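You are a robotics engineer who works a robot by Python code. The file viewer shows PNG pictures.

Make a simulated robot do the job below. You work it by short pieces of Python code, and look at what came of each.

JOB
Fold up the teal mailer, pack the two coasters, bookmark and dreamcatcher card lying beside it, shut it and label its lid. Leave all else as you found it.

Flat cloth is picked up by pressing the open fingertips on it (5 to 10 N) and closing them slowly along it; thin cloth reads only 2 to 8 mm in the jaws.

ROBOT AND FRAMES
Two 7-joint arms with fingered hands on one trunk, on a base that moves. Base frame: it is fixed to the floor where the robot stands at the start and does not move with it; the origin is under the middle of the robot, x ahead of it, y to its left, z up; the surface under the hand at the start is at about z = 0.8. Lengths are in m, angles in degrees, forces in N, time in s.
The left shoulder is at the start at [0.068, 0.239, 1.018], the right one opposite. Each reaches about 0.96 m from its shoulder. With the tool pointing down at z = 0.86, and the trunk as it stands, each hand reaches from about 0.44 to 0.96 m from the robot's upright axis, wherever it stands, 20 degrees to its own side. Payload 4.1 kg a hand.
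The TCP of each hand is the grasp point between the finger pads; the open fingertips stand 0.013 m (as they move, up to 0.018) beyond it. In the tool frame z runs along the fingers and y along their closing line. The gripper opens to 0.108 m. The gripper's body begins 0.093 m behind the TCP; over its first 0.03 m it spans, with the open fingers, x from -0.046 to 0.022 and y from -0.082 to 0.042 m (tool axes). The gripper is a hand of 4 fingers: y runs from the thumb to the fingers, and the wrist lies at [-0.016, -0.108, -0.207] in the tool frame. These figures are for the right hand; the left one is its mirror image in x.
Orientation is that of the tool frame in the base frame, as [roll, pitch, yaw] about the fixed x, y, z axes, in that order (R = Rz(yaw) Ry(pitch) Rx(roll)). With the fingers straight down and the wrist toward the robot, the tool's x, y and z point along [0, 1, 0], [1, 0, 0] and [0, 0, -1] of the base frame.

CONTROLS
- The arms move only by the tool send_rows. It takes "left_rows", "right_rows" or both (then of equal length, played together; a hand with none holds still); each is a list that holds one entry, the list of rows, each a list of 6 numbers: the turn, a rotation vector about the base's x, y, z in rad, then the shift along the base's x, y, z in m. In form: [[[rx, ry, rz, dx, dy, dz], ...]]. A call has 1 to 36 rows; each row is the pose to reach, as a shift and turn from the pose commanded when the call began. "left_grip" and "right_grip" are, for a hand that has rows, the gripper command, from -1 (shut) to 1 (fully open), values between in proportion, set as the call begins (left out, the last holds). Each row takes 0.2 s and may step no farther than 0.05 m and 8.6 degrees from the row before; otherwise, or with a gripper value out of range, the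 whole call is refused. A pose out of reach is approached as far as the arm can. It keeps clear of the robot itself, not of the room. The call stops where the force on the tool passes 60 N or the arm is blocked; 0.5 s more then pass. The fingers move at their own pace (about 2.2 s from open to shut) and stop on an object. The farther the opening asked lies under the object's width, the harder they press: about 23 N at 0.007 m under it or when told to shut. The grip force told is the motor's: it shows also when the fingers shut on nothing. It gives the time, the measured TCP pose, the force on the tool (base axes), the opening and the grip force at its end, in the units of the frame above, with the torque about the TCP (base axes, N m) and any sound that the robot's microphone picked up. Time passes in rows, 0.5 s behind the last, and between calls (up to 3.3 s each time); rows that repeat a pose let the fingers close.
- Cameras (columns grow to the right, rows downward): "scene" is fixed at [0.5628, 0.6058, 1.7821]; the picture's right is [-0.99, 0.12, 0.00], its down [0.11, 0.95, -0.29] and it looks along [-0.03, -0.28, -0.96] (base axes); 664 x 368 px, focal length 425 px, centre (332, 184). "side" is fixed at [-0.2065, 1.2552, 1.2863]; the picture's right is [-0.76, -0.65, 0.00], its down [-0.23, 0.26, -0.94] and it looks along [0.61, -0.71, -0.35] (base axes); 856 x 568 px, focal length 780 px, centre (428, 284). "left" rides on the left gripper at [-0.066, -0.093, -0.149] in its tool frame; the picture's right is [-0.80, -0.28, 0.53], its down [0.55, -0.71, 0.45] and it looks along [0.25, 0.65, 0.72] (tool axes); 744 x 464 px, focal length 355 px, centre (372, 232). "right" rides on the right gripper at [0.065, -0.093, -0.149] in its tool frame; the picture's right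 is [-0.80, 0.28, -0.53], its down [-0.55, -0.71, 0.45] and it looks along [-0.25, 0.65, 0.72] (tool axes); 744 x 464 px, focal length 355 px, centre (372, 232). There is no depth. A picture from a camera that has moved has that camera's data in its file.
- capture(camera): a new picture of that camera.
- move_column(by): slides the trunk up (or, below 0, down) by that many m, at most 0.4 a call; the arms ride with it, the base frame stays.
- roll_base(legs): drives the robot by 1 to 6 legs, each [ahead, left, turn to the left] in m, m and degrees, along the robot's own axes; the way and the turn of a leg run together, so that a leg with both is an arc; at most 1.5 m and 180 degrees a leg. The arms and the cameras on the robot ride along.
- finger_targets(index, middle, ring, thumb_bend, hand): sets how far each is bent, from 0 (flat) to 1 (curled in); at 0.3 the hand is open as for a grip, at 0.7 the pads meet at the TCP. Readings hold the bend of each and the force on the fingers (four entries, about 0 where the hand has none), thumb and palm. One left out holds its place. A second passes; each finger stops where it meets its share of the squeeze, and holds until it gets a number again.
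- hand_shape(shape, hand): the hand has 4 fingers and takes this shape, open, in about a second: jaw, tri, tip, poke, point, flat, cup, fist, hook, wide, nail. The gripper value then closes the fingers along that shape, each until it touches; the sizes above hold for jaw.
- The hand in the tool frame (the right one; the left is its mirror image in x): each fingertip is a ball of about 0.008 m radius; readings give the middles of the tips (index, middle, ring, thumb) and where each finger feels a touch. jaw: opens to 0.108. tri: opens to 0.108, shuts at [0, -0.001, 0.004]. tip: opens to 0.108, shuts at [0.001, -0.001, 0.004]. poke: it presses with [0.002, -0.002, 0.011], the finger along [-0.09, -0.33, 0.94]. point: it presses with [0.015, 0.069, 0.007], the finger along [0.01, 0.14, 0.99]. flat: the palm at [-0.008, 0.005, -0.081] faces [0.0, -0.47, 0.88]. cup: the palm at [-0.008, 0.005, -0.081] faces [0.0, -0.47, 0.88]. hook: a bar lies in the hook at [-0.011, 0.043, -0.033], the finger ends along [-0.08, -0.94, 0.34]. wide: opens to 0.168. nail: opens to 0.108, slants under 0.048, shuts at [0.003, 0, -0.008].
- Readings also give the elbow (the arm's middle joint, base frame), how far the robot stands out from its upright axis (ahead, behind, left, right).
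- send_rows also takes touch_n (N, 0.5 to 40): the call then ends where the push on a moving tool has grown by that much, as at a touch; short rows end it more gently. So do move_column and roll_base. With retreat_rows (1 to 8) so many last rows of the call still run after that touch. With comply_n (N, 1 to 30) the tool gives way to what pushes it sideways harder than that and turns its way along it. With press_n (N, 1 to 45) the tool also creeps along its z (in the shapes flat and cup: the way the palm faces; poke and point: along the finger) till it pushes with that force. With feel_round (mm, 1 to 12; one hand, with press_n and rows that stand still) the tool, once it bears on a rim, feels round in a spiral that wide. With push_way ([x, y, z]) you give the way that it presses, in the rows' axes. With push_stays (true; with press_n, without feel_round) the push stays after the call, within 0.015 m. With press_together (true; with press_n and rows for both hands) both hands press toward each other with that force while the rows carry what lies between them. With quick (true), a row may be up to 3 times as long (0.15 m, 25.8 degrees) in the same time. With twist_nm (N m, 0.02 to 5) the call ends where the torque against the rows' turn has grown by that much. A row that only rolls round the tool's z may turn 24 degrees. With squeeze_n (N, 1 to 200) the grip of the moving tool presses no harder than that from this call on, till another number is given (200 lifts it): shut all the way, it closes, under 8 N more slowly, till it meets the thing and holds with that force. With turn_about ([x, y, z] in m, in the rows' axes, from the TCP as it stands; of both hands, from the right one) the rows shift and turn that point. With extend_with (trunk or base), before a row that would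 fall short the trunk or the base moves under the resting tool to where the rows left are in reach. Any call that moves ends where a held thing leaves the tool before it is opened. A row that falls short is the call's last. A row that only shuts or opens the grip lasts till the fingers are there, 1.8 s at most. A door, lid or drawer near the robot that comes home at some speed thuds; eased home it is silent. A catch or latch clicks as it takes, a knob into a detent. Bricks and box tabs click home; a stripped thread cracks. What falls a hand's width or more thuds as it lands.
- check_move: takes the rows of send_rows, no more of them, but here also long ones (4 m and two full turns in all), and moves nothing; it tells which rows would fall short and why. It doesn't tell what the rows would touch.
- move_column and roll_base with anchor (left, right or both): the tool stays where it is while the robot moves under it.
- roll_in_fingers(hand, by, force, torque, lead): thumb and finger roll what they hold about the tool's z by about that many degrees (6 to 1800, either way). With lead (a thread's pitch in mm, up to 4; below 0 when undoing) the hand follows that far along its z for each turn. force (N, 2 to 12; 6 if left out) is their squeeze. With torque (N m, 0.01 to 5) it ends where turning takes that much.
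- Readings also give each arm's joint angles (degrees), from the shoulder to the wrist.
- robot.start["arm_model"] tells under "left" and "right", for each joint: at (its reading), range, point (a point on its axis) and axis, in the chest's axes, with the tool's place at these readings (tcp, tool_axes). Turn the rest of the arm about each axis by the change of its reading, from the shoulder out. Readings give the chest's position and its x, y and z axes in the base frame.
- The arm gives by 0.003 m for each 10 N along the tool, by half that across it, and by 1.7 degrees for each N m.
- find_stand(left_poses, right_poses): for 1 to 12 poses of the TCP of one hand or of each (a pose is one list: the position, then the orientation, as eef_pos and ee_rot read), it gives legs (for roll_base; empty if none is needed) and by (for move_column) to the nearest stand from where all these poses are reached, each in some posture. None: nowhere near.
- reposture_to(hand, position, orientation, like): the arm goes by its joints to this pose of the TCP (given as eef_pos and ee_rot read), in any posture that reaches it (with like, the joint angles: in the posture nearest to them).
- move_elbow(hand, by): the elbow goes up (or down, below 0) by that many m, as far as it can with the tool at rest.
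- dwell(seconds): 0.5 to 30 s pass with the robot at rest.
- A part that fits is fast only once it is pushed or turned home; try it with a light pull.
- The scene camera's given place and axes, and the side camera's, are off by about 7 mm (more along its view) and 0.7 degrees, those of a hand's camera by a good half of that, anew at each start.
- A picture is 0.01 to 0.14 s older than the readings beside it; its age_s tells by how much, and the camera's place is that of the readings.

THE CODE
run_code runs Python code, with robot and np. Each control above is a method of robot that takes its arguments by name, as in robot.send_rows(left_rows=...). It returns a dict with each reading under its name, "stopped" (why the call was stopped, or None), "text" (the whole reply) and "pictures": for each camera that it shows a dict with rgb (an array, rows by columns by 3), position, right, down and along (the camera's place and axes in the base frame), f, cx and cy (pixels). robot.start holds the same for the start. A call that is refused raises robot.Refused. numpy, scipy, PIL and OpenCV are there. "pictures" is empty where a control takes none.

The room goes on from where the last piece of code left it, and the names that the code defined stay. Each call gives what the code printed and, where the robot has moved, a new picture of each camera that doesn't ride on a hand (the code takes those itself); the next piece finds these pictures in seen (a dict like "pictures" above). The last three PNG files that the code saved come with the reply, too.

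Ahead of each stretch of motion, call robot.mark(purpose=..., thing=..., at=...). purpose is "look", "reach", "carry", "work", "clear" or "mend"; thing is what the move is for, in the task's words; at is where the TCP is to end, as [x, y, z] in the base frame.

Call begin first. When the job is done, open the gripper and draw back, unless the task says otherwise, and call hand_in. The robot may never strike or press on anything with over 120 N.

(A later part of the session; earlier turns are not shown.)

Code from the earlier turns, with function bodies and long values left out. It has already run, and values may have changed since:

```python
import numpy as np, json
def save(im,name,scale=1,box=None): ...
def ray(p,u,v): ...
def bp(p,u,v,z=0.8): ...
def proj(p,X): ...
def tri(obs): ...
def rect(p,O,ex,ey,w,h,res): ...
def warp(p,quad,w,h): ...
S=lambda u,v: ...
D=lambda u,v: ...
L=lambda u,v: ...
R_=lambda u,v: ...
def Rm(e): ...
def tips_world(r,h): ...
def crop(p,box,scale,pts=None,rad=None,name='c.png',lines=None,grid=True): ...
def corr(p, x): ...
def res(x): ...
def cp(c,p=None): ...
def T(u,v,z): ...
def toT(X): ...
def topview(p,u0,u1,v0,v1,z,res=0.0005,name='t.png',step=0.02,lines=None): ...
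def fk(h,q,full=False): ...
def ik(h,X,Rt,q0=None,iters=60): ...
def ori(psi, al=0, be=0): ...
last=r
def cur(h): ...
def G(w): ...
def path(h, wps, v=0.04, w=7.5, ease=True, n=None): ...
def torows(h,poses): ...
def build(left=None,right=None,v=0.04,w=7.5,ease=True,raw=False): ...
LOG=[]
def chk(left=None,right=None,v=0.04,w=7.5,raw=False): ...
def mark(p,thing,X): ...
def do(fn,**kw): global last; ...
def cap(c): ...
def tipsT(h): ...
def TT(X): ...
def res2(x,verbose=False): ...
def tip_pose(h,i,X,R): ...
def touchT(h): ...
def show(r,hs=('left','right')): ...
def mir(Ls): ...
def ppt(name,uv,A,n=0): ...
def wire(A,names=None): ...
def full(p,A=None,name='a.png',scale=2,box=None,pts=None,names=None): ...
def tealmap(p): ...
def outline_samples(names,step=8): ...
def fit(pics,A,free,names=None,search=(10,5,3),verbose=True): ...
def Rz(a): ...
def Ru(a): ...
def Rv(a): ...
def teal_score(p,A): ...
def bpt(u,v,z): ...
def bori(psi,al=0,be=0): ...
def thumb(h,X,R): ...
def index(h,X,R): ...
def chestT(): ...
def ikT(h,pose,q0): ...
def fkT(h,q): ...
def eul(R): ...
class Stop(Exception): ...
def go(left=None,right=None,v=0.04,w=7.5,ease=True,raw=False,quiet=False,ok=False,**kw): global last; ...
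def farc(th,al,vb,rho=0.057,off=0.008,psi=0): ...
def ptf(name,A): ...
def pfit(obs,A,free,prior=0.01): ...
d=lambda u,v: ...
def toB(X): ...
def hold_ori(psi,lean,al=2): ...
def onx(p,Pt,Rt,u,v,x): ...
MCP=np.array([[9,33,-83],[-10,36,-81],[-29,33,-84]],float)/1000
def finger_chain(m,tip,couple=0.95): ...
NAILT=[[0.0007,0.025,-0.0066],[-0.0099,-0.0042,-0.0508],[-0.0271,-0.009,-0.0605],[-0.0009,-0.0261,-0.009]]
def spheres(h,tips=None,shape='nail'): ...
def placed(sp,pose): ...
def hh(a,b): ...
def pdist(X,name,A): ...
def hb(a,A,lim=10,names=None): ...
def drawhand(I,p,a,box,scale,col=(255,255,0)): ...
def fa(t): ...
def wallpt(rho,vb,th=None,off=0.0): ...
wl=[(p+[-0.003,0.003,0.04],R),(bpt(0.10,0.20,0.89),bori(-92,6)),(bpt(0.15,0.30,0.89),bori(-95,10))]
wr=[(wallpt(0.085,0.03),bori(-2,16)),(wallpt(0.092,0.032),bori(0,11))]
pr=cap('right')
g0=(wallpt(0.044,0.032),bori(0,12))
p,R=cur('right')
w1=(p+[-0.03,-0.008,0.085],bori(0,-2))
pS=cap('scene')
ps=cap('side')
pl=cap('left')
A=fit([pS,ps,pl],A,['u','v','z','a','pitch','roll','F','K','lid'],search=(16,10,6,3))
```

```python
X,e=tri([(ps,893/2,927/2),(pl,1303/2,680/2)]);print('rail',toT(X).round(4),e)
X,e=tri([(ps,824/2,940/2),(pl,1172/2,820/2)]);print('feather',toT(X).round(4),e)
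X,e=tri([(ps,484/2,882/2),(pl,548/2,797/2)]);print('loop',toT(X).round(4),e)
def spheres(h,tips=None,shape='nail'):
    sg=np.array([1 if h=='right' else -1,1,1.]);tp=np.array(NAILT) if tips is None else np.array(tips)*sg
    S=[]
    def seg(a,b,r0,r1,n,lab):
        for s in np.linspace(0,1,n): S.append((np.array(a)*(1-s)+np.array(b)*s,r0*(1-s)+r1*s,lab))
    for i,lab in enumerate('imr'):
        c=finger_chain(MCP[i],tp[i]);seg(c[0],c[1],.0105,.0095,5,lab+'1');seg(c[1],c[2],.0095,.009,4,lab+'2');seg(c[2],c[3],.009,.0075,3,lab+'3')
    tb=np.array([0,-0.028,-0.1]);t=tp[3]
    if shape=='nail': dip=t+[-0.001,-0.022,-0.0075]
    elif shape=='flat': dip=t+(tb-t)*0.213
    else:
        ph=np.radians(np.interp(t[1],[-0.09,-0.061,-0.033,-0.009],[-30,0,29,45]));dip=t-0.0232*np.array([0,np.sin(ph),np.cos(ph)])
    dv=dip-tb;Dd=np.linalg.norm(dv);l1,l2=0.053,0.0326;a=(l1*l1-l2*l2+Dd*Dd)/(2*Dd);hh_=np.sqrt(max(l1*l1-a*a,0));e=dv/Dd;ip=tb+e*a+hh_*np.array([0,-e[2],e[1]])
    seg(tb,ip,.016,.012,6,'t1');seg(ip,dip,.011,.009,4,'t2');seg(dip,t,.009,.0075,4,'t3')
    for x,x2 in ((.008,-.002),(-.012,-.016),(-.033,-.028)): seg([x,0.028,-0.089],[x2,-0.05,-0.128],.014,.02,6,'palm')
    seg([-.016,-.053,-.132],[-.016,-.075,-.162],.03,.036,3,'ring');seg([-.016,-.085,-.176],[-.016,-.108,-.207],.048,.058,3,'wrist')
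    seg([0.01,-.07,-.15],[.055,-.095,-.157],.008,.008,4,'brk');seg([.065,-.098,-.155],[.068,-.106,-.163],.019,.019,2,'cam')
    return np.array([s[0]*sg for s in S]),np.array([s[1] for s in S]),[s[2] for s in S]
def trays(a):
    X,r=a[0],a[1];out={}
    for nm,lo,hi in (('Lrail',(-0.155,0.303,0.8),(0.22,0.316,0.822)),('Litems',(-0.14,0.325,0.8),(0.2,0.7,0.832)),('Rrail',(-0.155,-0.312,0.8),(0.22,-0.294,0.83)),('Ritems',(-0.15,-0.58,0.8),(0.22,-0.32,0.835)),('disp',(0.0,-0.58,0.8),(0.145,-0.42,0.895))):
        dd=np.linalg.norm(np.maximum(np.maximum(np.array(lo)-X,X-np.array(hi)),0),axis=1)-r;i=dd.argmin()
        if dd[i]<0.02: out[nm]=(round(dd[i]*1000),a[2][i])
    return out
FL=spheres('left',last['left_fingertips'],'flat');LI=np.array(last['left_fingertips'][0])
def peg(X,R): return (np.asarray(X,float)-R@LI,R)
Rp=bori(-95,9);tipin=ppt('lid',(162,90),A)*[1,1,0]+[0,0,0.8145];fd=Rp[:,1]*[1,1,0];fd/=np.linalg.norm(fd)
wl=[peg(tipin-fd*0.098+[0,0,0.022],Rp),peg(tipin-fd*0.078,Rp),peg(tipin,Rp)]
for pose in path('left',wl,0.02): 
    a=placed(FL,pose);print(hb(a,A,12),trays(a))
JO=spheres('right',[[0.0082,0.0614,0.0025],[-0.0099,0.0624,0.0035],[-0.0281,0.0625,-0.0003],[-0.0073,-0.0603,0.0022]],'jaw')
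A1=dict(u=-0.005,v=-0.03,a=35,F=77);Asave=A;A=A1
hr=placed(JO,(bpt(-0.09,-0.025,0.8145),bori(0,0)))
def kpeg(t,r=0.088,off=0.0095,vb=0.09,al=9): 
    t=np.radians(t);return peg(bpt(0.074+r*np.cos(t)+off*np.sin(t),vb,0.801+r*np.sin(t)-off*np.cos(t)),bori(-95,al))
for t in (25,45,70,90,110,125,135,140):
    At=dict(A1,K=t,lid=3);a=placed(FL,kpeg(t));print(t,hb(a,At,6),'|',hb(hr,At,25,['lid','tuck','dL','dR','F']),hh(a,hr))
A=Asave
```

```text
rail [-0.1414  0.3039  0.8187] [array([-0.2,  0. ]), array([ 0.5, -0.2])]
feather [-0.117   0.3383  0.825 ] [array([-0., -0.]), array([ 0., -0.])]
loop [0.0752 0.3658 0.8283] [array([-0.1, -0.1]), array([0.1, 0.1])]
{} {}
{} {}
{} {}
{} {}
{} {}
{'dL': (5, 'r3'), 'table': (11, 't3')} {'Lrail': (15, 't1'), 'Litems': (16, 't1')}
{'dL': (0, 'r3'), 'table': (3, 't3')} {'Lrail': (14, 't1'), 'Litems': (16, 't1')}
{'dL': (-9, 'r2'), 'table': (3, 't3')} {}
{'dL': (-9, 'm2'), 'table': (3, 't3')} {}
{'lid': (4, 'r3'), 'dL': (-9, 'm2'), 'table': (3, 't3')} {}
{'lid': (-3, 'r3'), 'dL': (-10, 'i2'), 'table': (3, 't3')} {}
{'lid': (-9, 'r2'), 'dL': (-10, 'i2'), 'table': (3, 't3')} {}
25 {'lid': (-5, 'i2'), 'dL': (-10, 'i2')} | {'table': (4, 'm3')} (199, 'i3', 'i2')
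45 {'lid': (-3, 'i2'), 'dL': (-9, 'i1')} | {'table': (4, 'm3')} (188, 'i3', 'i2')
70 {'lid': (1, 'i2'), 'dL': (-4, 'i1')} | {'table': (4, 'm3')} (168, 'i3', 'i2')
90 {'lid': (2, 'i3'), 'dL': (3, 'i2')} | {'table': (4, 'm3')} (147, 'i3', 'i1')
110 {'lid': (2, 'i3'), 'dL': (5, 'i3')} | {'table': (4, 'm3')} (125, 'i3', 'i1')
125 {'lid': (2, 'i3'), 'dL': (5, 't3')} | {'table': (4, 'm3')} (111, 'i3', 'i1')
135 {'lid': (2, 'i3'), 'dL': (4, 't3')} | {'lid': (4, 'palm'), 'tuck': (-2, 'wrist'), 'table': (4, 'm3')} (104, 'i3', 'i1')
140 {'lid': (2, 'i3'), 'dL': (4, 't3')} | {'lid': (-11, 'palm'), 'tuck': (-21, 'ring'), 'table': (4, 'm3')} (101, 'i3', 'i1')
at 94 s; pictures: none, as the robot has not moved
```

```python
mark('reach','teal mailer back wall',wl[-1][0])
go(left=wl,v=0.025)
pS=cap('scene');ps=cap('side')
A=fit([pS,ps],A,['u','v','z','a','pitch','roll','K','lid'],search=(10,6,3))
p,R=cur('right');fh=ppt('base',(-74,32),A);print(fh)
dz=fh[2]-0.8015
w1=(p+Rz(A['a'])@np.array([-0.014,0,0])-[0,0,dz],Rz(A['a'])@Rz(2)@ori(0,14))
mark('carry','teal mailer, set down',w1[0])
go(right=[(p+Rz(A['a'])@np.array([-0.008,0,0])-[0,0,dz*0.55],Rz(A['a'])@Rz(2.5)@ori(0,6)),w1],v=0.016)
pS=cap('scene');ps=cap('side');pl=cap('left');pr=cap('right')
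A.update(z=0.012,pitch=-8,K=-1,lid=0,F=75);A['u']-=0.003;A['v']-=0.002
A=fit([pS,ps],A,['u','v','z','a','pitch','roll','K','lid','F'],search=(16,10,6,3))
full(pl,A,'a.png');full(ps,A,'b.png',3,(150,200,590,450));full(pS,A,'c.png',3,(200,90,520,368))
```

```text
t 97.0 stopped: None
  left T [ 32.3 220.9 772.5] rot [171.2, 0.1, 47.1] F [-0.5  1.6 -0.6] w 0.0 ff [0.1, 0.0, 0.9, 0.0, 0.1, 0.0] q [53.9, 41.8, -64.8, 61.5, 110.4, -37.3, -54.3]
     touch T [None, None, [111.4, 159.9, 829.2], None]
  right T [-83.9 -51.5 930.5] rot [-178.4, 0.0, 144.3] F [0.1 0.1 0.1] w 0.0001 ff [15.5, 0.8, 0.0, 0.0, 16.2, 0.0] q [90.1, 47.3, -112.8, 111.0, 37.8, -33.6, 79.2]
     touch T [[-89.1, -41.2, 925.2], [-82.3, -60.1, 927.8], None, [-87.2, -55.0, 928.1]]
fit n [80, 70] rms 2.23 {'u': np.float64(-4.0), 'v': np.float64(-45.3), 'z': np.float64(62.4), 'a': np.float64(32.4), 'pitch': np.float64(22.5), 'roll': np.float64(-3.3), 'K': np.float64(19.4), 'lid': np.float64(-9.9)}
[-0.07941733 -0.05539993  0.88994507]
t 99.2 stopped: None
  left T [ 31.4 220.2 773.1] rot [171.2, 0.1, 47.2] F [-0.1  1.2 -0.7] w 0.1037 ff [1.0, 0.8, 0.1, 0.0, 0.0, 0.0] q [54.1, 41.9, -65.0, 61.8, 110.2, -37.2, -53.7]
     touch T [[57.4, 137.6, 826.8], [95.4, 136.6, 825.1], None, None]
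  right T [-95.5 -58.7 845.6] rot [166.2, 0.3, 141.8] F [-1.3 -3.2  9.4] w 0.0001 ff [10.9, 1.7, 0.8, 0.0, 13.6, 0.0] q [61.5, 48.4, -98.0, 106.4, -1.9, -37.3, 90.5]
     touch T [[-99.1, -52.0, 840.8], [-91.7, -67.0, 840.3], [-85.2, -83.4, 845.3], [-97.4, -60.9, 841.5]]
fit n [213, 115] rms 0.91 {'u': np.float64(-8.2), 'v': np.float64(-59.5), 'z': np.float64(12.7), 'a': np.float64(23.1), 'pitch': np.float64(-5.4), 'roll': np.float64(-0.6), 'K': np.float64(-2.4), 'lid': np.float64(3.5), 'F': np.float64(83.3)}
at 99 s; pictures: scene, side, a.png, b.png, c.png
```

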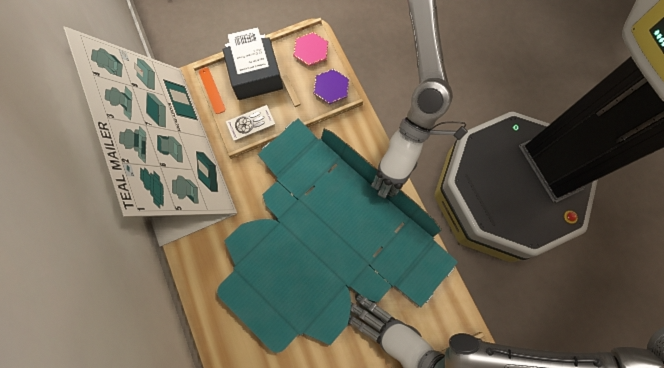

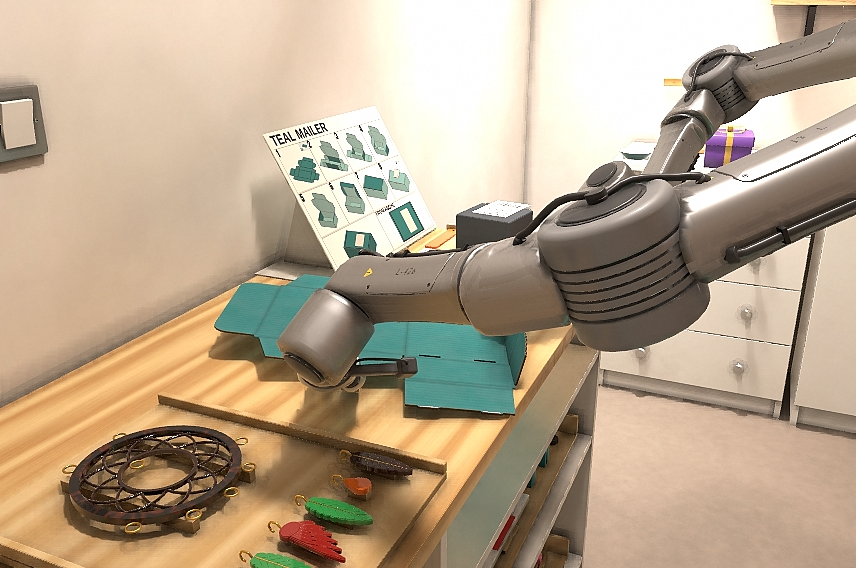

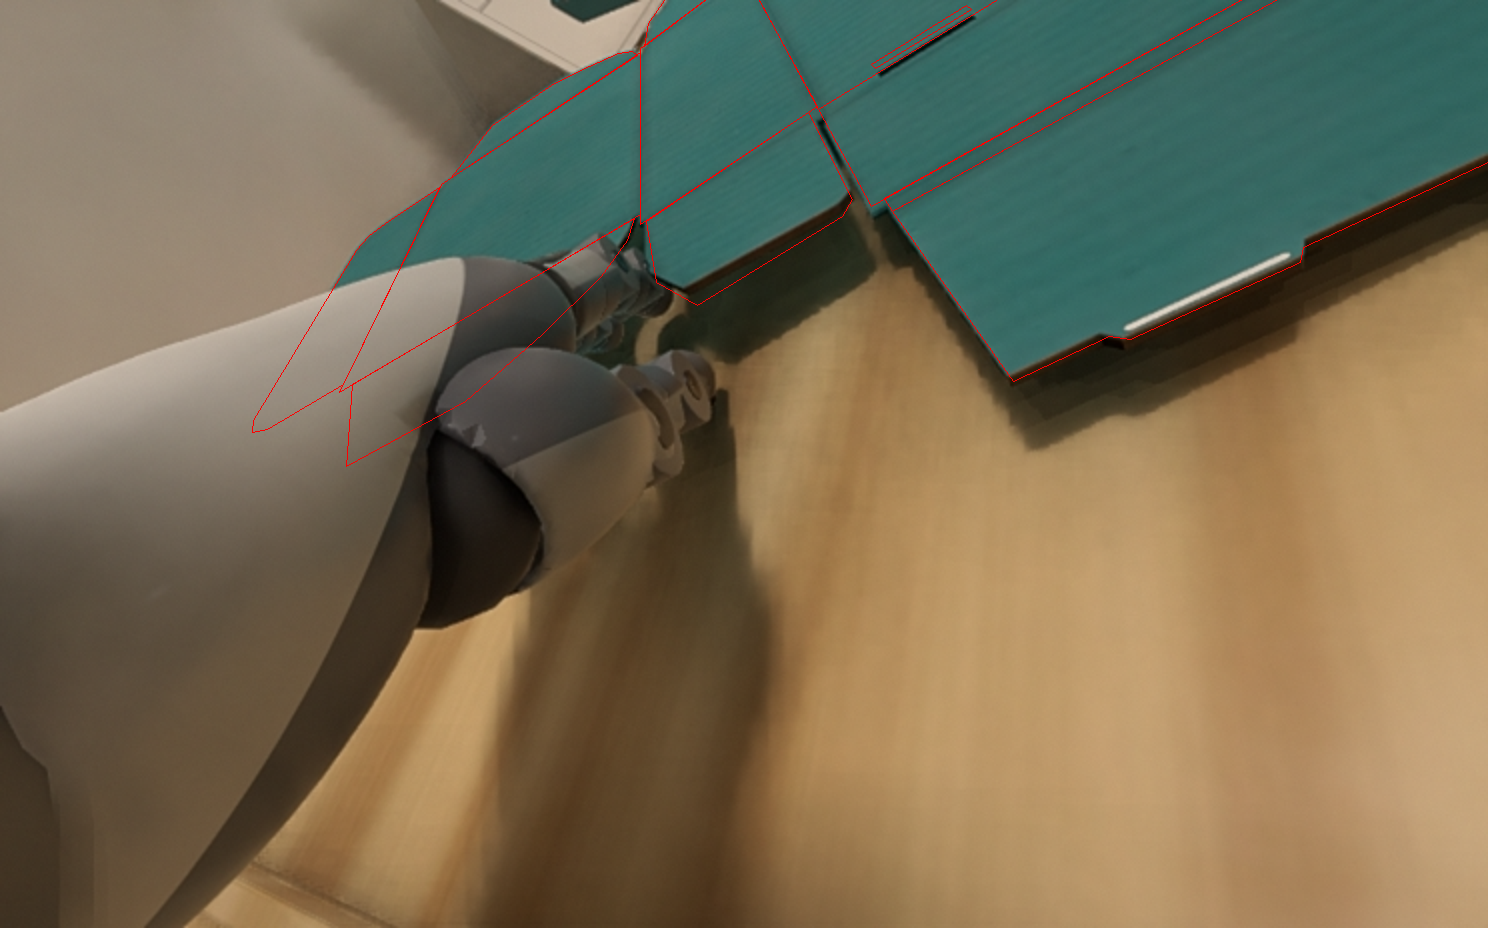

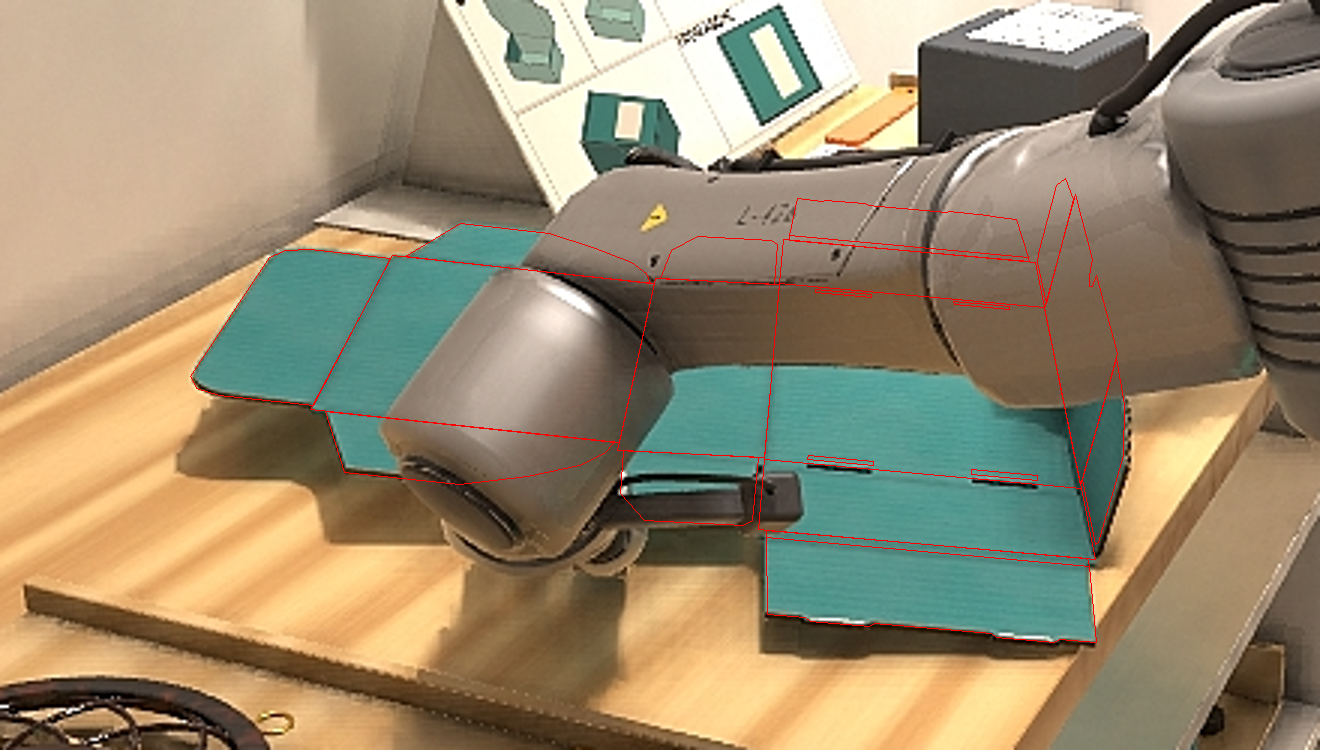

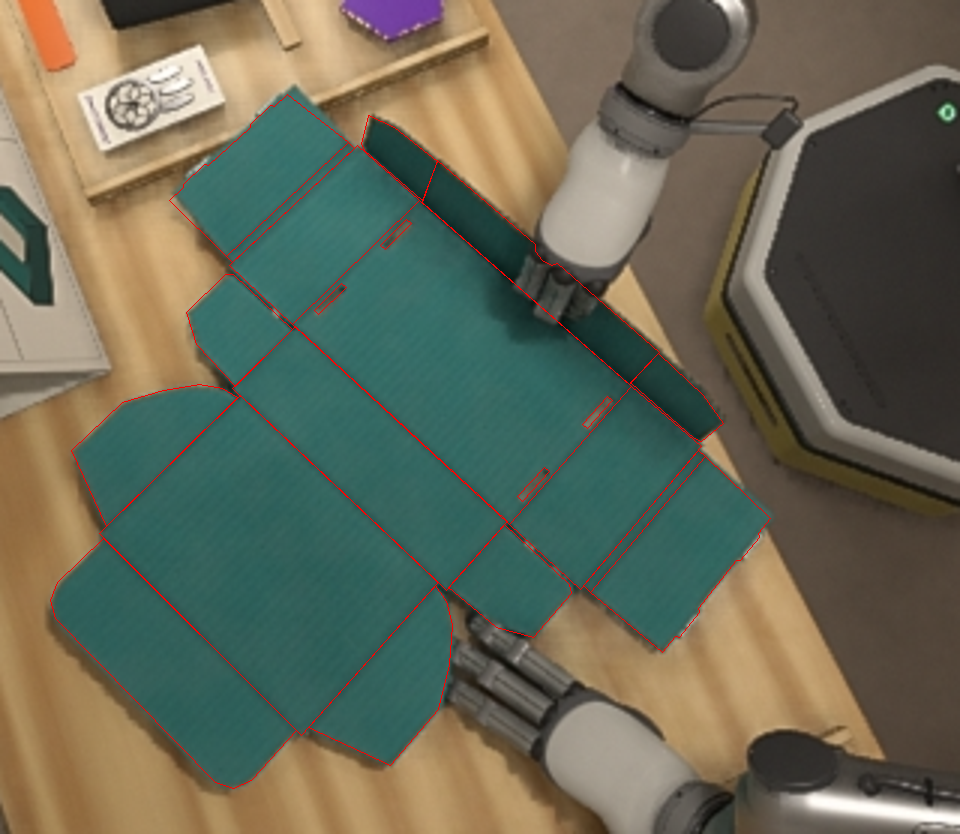

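```python
A.update(z=0.007,oR=6)
A=fit([pS,ps,pl],A,['u','v','z','a','pitch','roll','K','lid','F','oR','dL','eKL'],search=(6,4,3))
print('corner',(ppt('iR',(-67.5,-256.5),A)*1000).round(0),'hinge',(ppt('base',(-74,32),A)*1000).round(0),[ (toB(t)*1000).round(0) for t in tipsT('left')])
pr_,Rr_=cur('right');pl_,Rl_=cur('left');dv=np.array([0.0,0.036,0])
mark('mend','teal mailer',pr_+dv)
go(left=[(pl_+dv*0.3+[0,0,0.004],Rl_),(pl_+dv+[0,0,0.004],Rl_)],right=[(pr_+dv*0.3+[0,0,0.009],Rr_),(pr_+dv+[0,0,0.0035],Rr_)],v=0.012)
pS=cap('scene');ps=cap('side');pl=cap('left');pr=cap('right')
A['v']+=0.036;A['oR']=0
A=fit([pS,ps,pl],A,['u','v','z','a','pitch','roll','K','lid','F'],search=(12,8,5,3))
full(pl,A,'a.png');full(pS,A,'c.png',3,(200,90,520,368))
print('corner',(ppt('iR',(-67.5,-256.5),A)*1000).round(0),'hinge',(ppt('base',(-74,32),A)*1000).round(0),[ (toB(t)*1000).round(0) for t in tipsT('left')])
```

```text
fit n [216, 118, 72] rms 0.85 {'u': np.float64(-8.3), 'v': np.float64(-58.8), 'z': np.float64(10.4), 'a': np.float64(23.0), 'pitch': np.float64(-5.1), 'roll': np.float64(-0.1), 'K': np.float64(1.0), 'lid': np.float64(0.3), 'F': np.float64(82.3), 'oR': np.float64(6.8), 'dL': np.float64(-0.9), 'eKL': np.float64(3.4)}
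corner [  28. -321.  823.] hinge [-89. -58. 805.] [array([146., 143., 816.]), array([171., 133., 812.]), array([193., 148., 810.]), array([138., 191., 811.])]
t 100.7 stopped: None
  left T [ 30.7 256.4 776.9] rot [171.1, 0.1, 47.0] F [ 0.2 -0.3 -0.1] w 0.0 ff [0.7, 1.0, 0.0, 0.0, 0.0, 0.1] q [53.3, 43.9, -62.8, 59.6, 113.7, -40.5, -59.1]
     touch T [[58.9, 170.3, 823.5], [95.6, 171.7, 827.3], None, None]
  right T [-96.5 -23.1 846. ] rot [166.5, 0.2, 141.8] F [-1.2  0.2  2.1] w 0.0001 ff [10.0, 1.2, 0.7, 0.0, 12.2, 0.1] q [63.2, 43.8, -98.5, 105.2, 0.2, -40.4, 90.8]
     touch T [[-99.5, -16.3, 840.8], [-92.5, -31.4, 842.0], [-87.5, -49.0, 846.4], [-98.6, -24.9, 842.0]]
fit n [211, 113, 72] rms 0.87 {'u': np.float64(-7.7), 'v': np.float64(-23.2), 'z': np.float64(8.3), 'a': np.float64(22.5), 'pitch': np.float64(-5.4), 'roll': np.float64(0.2), 'K': np.float64(1.7), 'lid': np.float64(-0.9), 'F': np.float64(83.2)}
corner [  29. -286.  802.] hinge [-88. -22. 802.] [array([144., 145., 819.]), array([168., 136., 816.]), array([191., 152., 814.]), array([136., 193., 815.])]
at 101 s; pictures: scene, side, a.png, c.png
```

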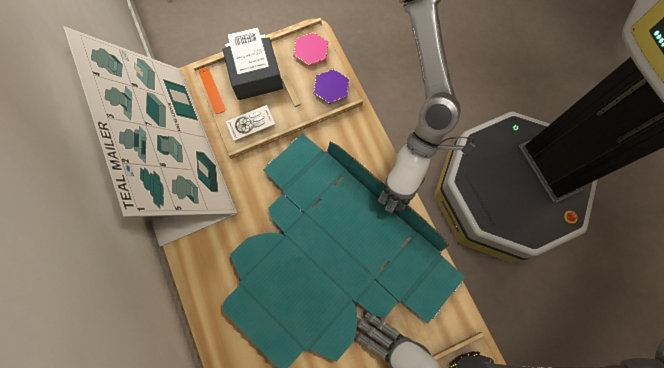

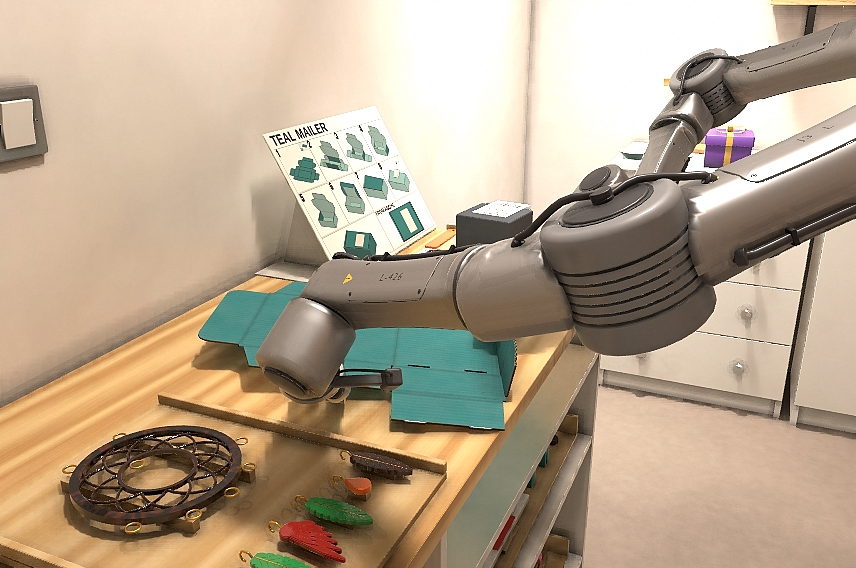

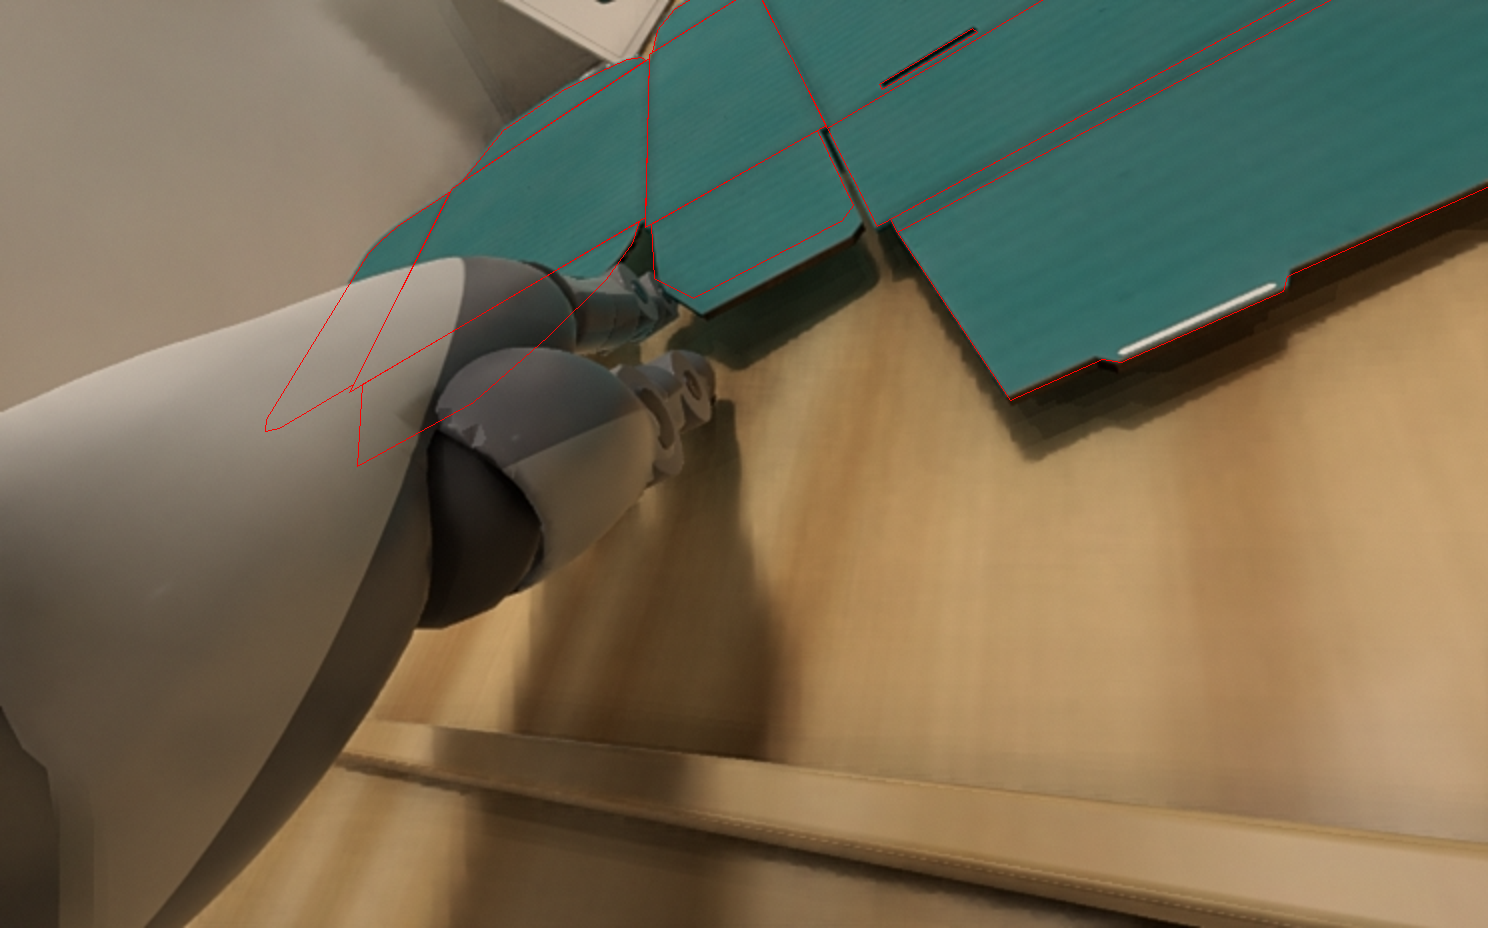

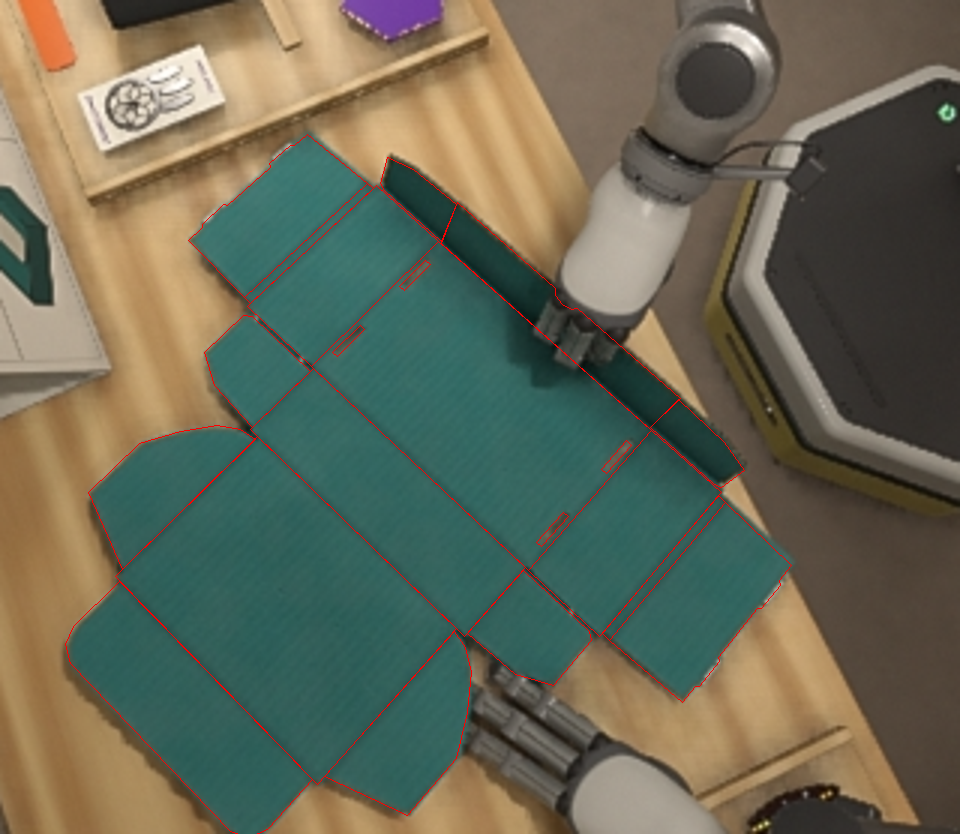

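```python
for r_ in LOG[-4:]: print(r_['left_fingertips'],r_['left_bend'],r_['left_finger forces'],r_.get('left_touch'))
full(pl,None,'a.png',8,(270,100,400,200));full(pr,A,'b.png')
```

```text
[[-0.0117, 0.105, -0.0257], [0.0116, 0.1145, -0.0209], [0.0356, 0.1043, -0.0252], [-0.0136, 0.0544, -0.0299]] [0.0, 0.0, 0.0, 0.7] [0.0, 0.1, 0.0, 0.1, 0.0, 0.0] None
[[-0.0117, 0.105, -0.0257], [0.0116, 0.1145, -0.0209], [0.0347, 0.105, -0.0266], [-0.0136, 0.0544, -0.0299]] [0.0, 0.0, 0.0, 0.7] [0.1, 0.0, 0.9, 0.0, 0.1, 0.0] [None, None, [0.0375, 0.1002, -0.0419], None]
[[-0.0119, 0.1033, -0.027], [0.0111, 0.1151, -0.0218], [0.0347, 0.1029, -0.0218], [-0.0136, 0.0544, -0.0299]] [0.01, 0.0, 0.01, 0.7] [1.0, 0.8, 0.1, 0.0, 0.0, 0.0] [[-0.0194, 0.0917, -0.0401], [0.0129, 0.1112, -0.0354], None, None]
[[-0.0119, 0.1032, -0.0268], [0.0111, 0.1151, -0.0218], [0.0355, 0.1017, -0.0217], [-0.0136, 0.0544, -0.0299]] [0.0, 0.0, 0.01, 0.7] [0.7, 1.0, 0.0, 0.0, 0.0, 0.1] [[-0.0189, 0.0948, -0.0323], [0.0135, 0.1124, -0.0334], None, None]
at 101 s; pictures: a.png, b.png
```

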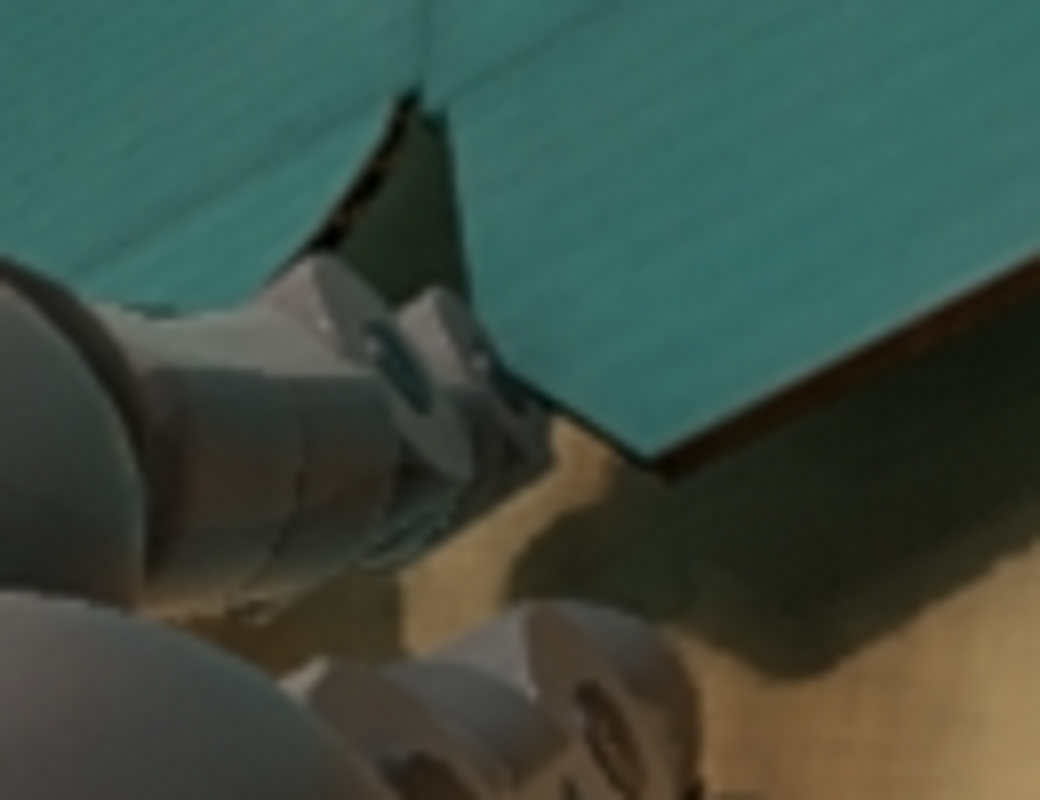

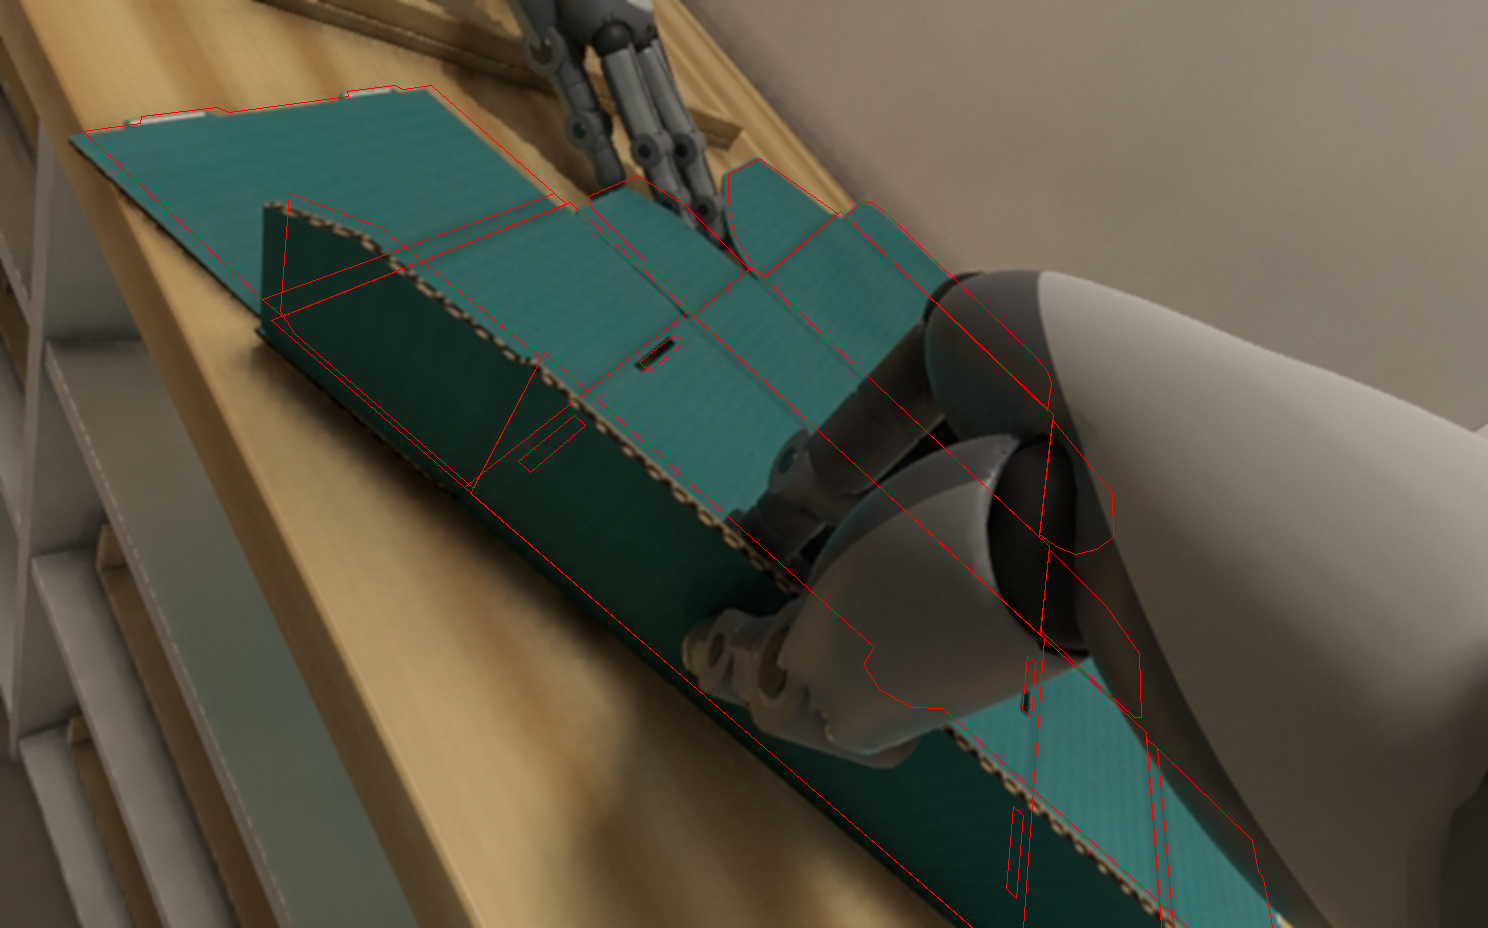

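```python
p,R=cur('right')
w1=(p+[-0.006,0.008,0.112],Rz(30)@ori(0,-4))
mark('mend','teal mailer, lifted by its front wall',w1[0])
go(right=[(p+[0.0,0.003,0.035],Rz(33)@ori(0,9)),w1],v=0.02)
pS=cap('scene');ps=cap('side');pl=cap('left')
A.update(u=A['u']-0.018,v=A['v']+0.003,z=0.09,pitch=17,K=1.5,lid=1.5,F=73,eKL=0,dL=0,a=24)
A=fit([pS,ps,pl],A,['u','v','z','a','pitch','roll','F','K','lid'],search=(18,10,6,3))
full(pl,A,'a.png');full(pS,A,'c.png',3,(200,90,520,368))
print([ (toB(t)*1000).round(0) for t in tipsT('left')],hb(placed(FL,cur('left')),A,20))
```

```text
t 103.1 stopped: None
  left T [ 30.8 256.4 776.9] rot [171.1, 0.0, 47.0] F [-0.7 -0.6  0.8] w 0.0 ff [0.0, 0.1, 0.1, 0.1, 0.0, 0.0] q [53.2, 43.7, -62.7, 59.2, 113.8, -40.6, -59.6]
  right T [-102.2  -14.7  955.3] rot [-176.1, 0.0, 136.6] F [-0.  -0.5 -0.3] w 0.0001 ff [9.4, 1.2, 1.7, 0.0, 12.2, 0.0] q [89.8, 44.0, -104.9, 114.6, 44.6, -47.8, 82.8]
     touch T [[-107.1, -6.2, 950.9], [-100.5, -23.7, 951.4], [-93.0, -41.1, 955.4], [-107.0, -17.2, 952.3]]
fit n [214, 128, 68] rms 1.43 {'u': np.float64(-30.3), 'v': np.float64(-18.9), 'z': np.float64(92.4), 'a': np.float64(21.6), 'pitch': np.float64(17.1), 'roll': np.float64(0.7), 'F': np.float64(79.8), 'K': np.float64(1.3), 'lid': np.float64(1.4)}
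[array([160., 134., 821.]), array([186., 126., 815.]), array([208., 142., 814.]), array([152., 183., 815.])] {'dL': (-4, 'r2'), 'table': (7, 't3')}
at 103 s; pictures: scene, side, a.png, c.png
```

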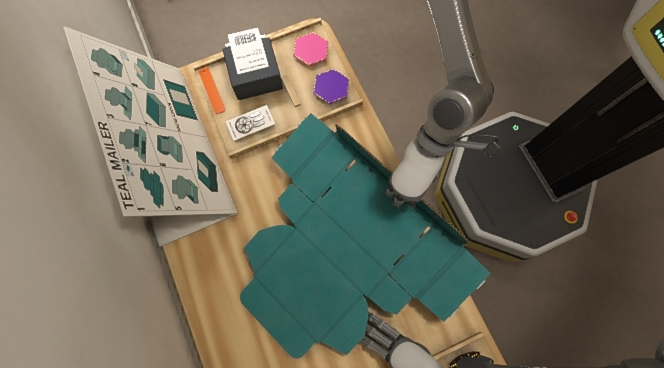

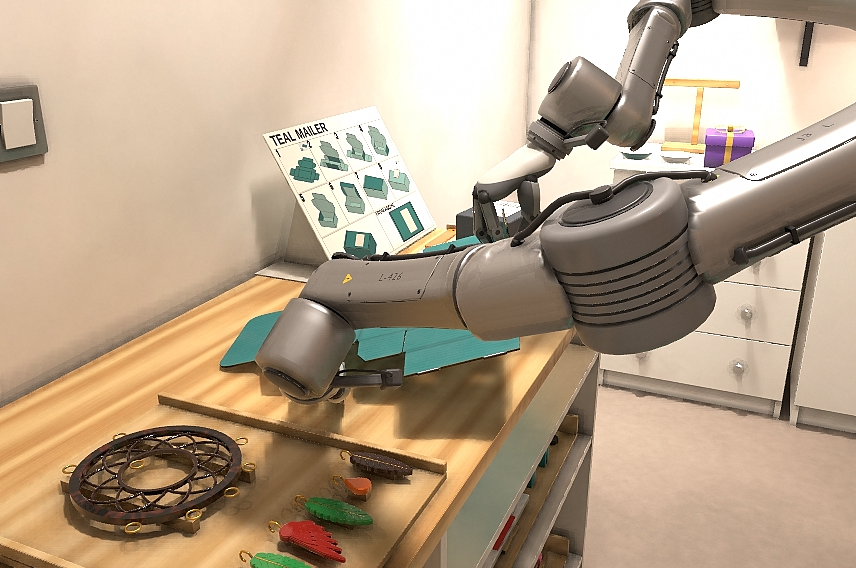

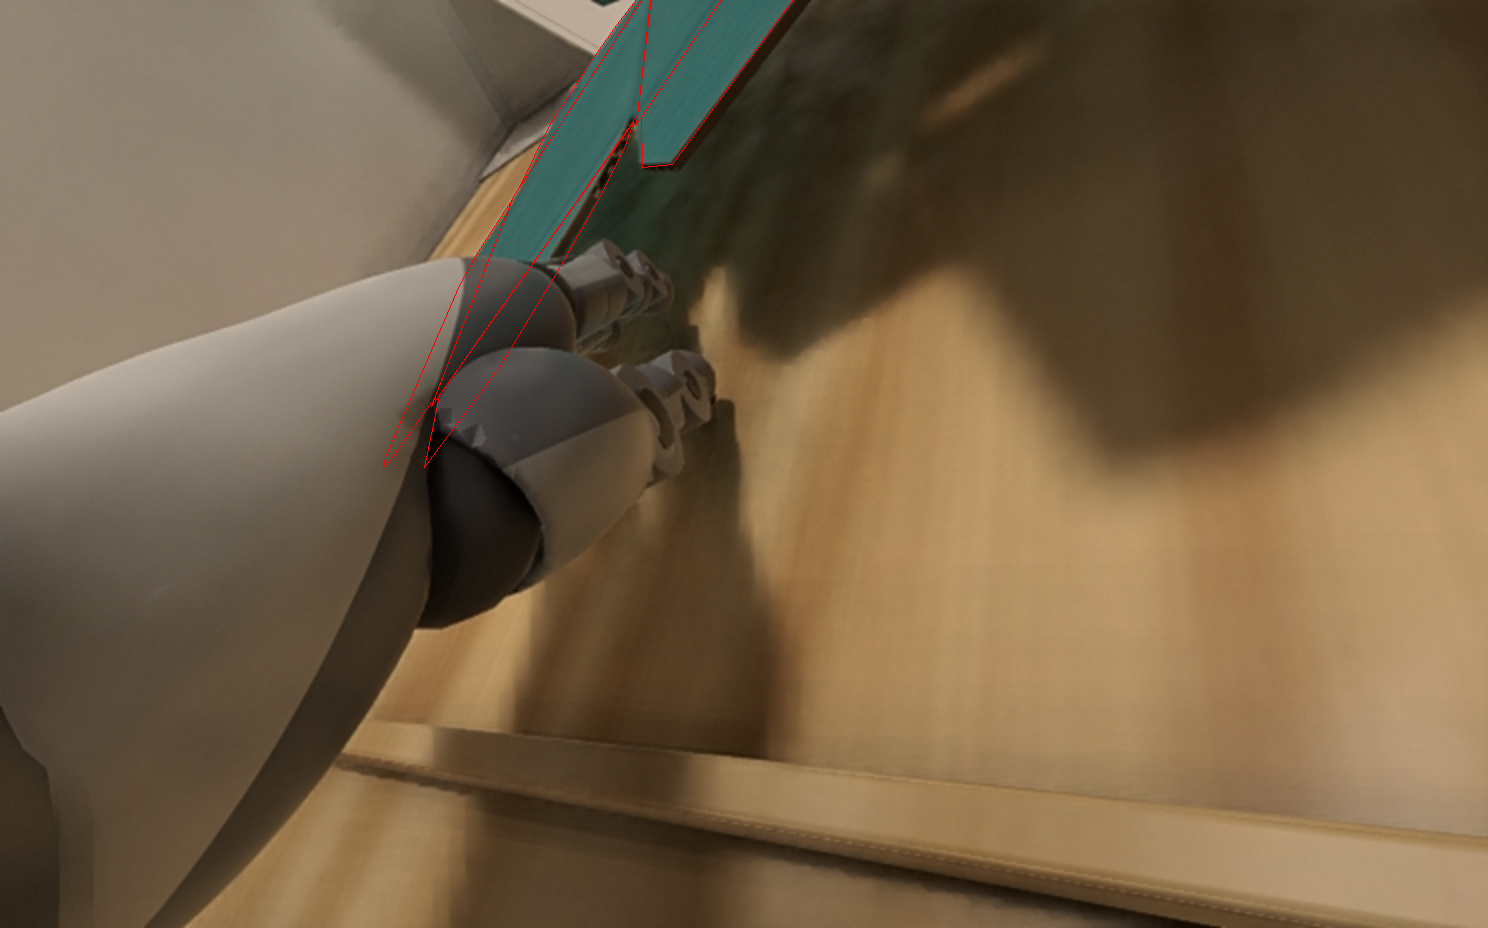

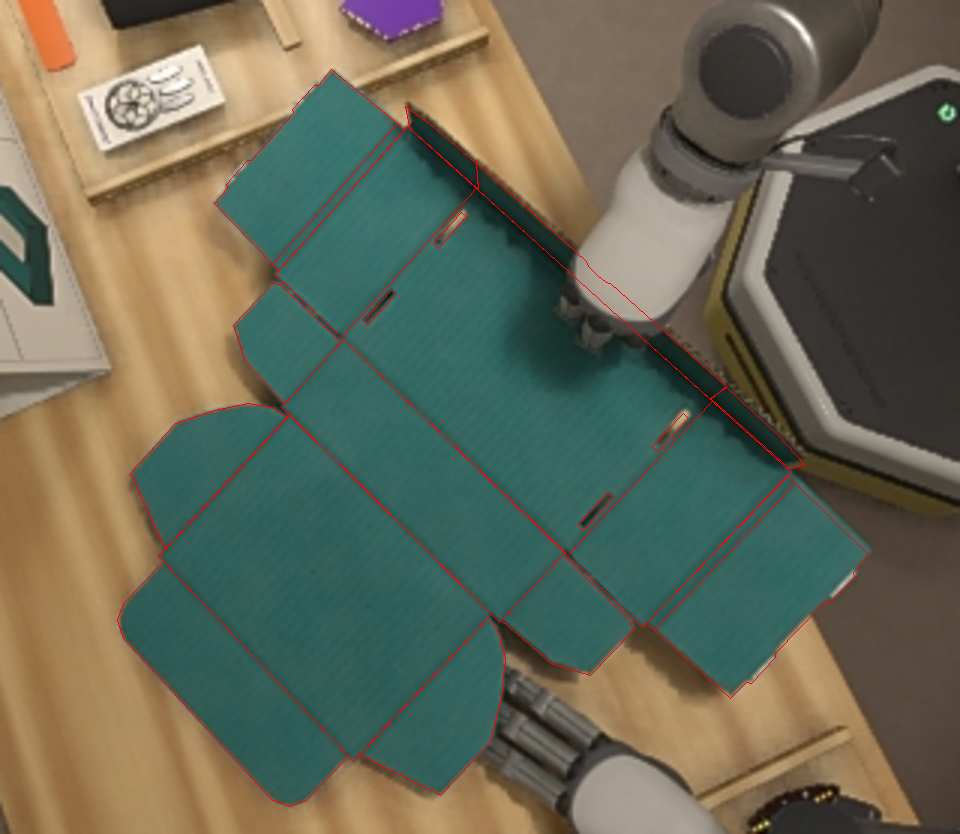

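```python
p,R=cur('right');pl_,Rl_=cur('left')
fd=Rz(A['a']-93)@np.array([1.,0,0])
wr=[(p+Rz(A['a'])@[0.012,0,0.03],Rz(30)@ori(0,-8)),(p+Rz(A['a'])@[0.014,0,0.036],Rz(30)@ori(0,-9))]
pr_=path('right',wr,0.014,n=4);pr_=pr_+[pr_[-1]]*(7-len(pr_))
pl2=[(pl_+fd*0.038*s-[0,0,0.003*min(1,s*3+0.5)],Rl_) for s in (0,0.02,0.12,0.35,0.62,0.87,1.0)]
mark('reach','teal mailer back wall',pl2[-1][0])
go(left=pl2,right=pr_,raw=True)
pS=cap('scene');ps=cap('side');pl=cap('left')
A.update(z=0.12,pitch=22,u=A['u']+0.004,F=75)
A=fit([pS,ps,pl],A,['u','v','z','a','pitch','roll','F','K','lid','dL'],search=(14,8,5,3))
full(pl,A,'a.png');full(pS,A,'c.png',3,(200,90,520,368))
print([ (toB(t)*1000).round(0) for t in tipsT('left')],(ppt('base',(-74,32),A)*1000).round(0))
```

```text
t 105.7 stopped: None
  left T [ 42.8 221.5 774.1] rot [171.1, 0.1, 47.0] F [-0.5  0.8  0.1] w 0.0 ff [0.0, 0.0, 0.4, 0.0, 0.1, 0.0] q [54.8, 39.9, -63.5, 57.5, 111.3, -39.2, -56.6]
     touch T [None, None, [85.6, 220.8, 870.4], None]
  right T [-87.7  -8.  991.2] rot [-170.8, -0.3, 136.8] F [ 1.5 -0.1 -1. ] w 0.0001 ff [11.9, 0.6, 1.1, 0.1, 13.1, 0.0] q [97.9, 42.4, -105.7, 110.9, 62.5, -45.9, 73.6]
     touch T [[-94.9, -0.3, 987.2], [-87.4, -17.9, 987.8], [-79.0, -32.9, 993.1], [-92.5, -11.1, 989.0]]
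fit n [244, 144, 76] rms 1.72 {'u': np.float64(-25.7), 'v': np.float64(-8.8), 'z': np.float64(116.4), 'a': np.float64(25.2), 'pitch': np.float64(14.8), 'roll': np.float64(5.0), 'F': np.float64(85.1), 'K': np.float64(-13.2), 'lid': np.float64(11.8), 'dL': np.float64(11.4)}
[array([156.,  79., 818.]), array([181.,  70., 813.]), array([205.,  82., 817.]), array([151., 129., 812.])] [-103.  -10.  939.]
at 106 s; pictures: scene, side, a.png, c.png
```

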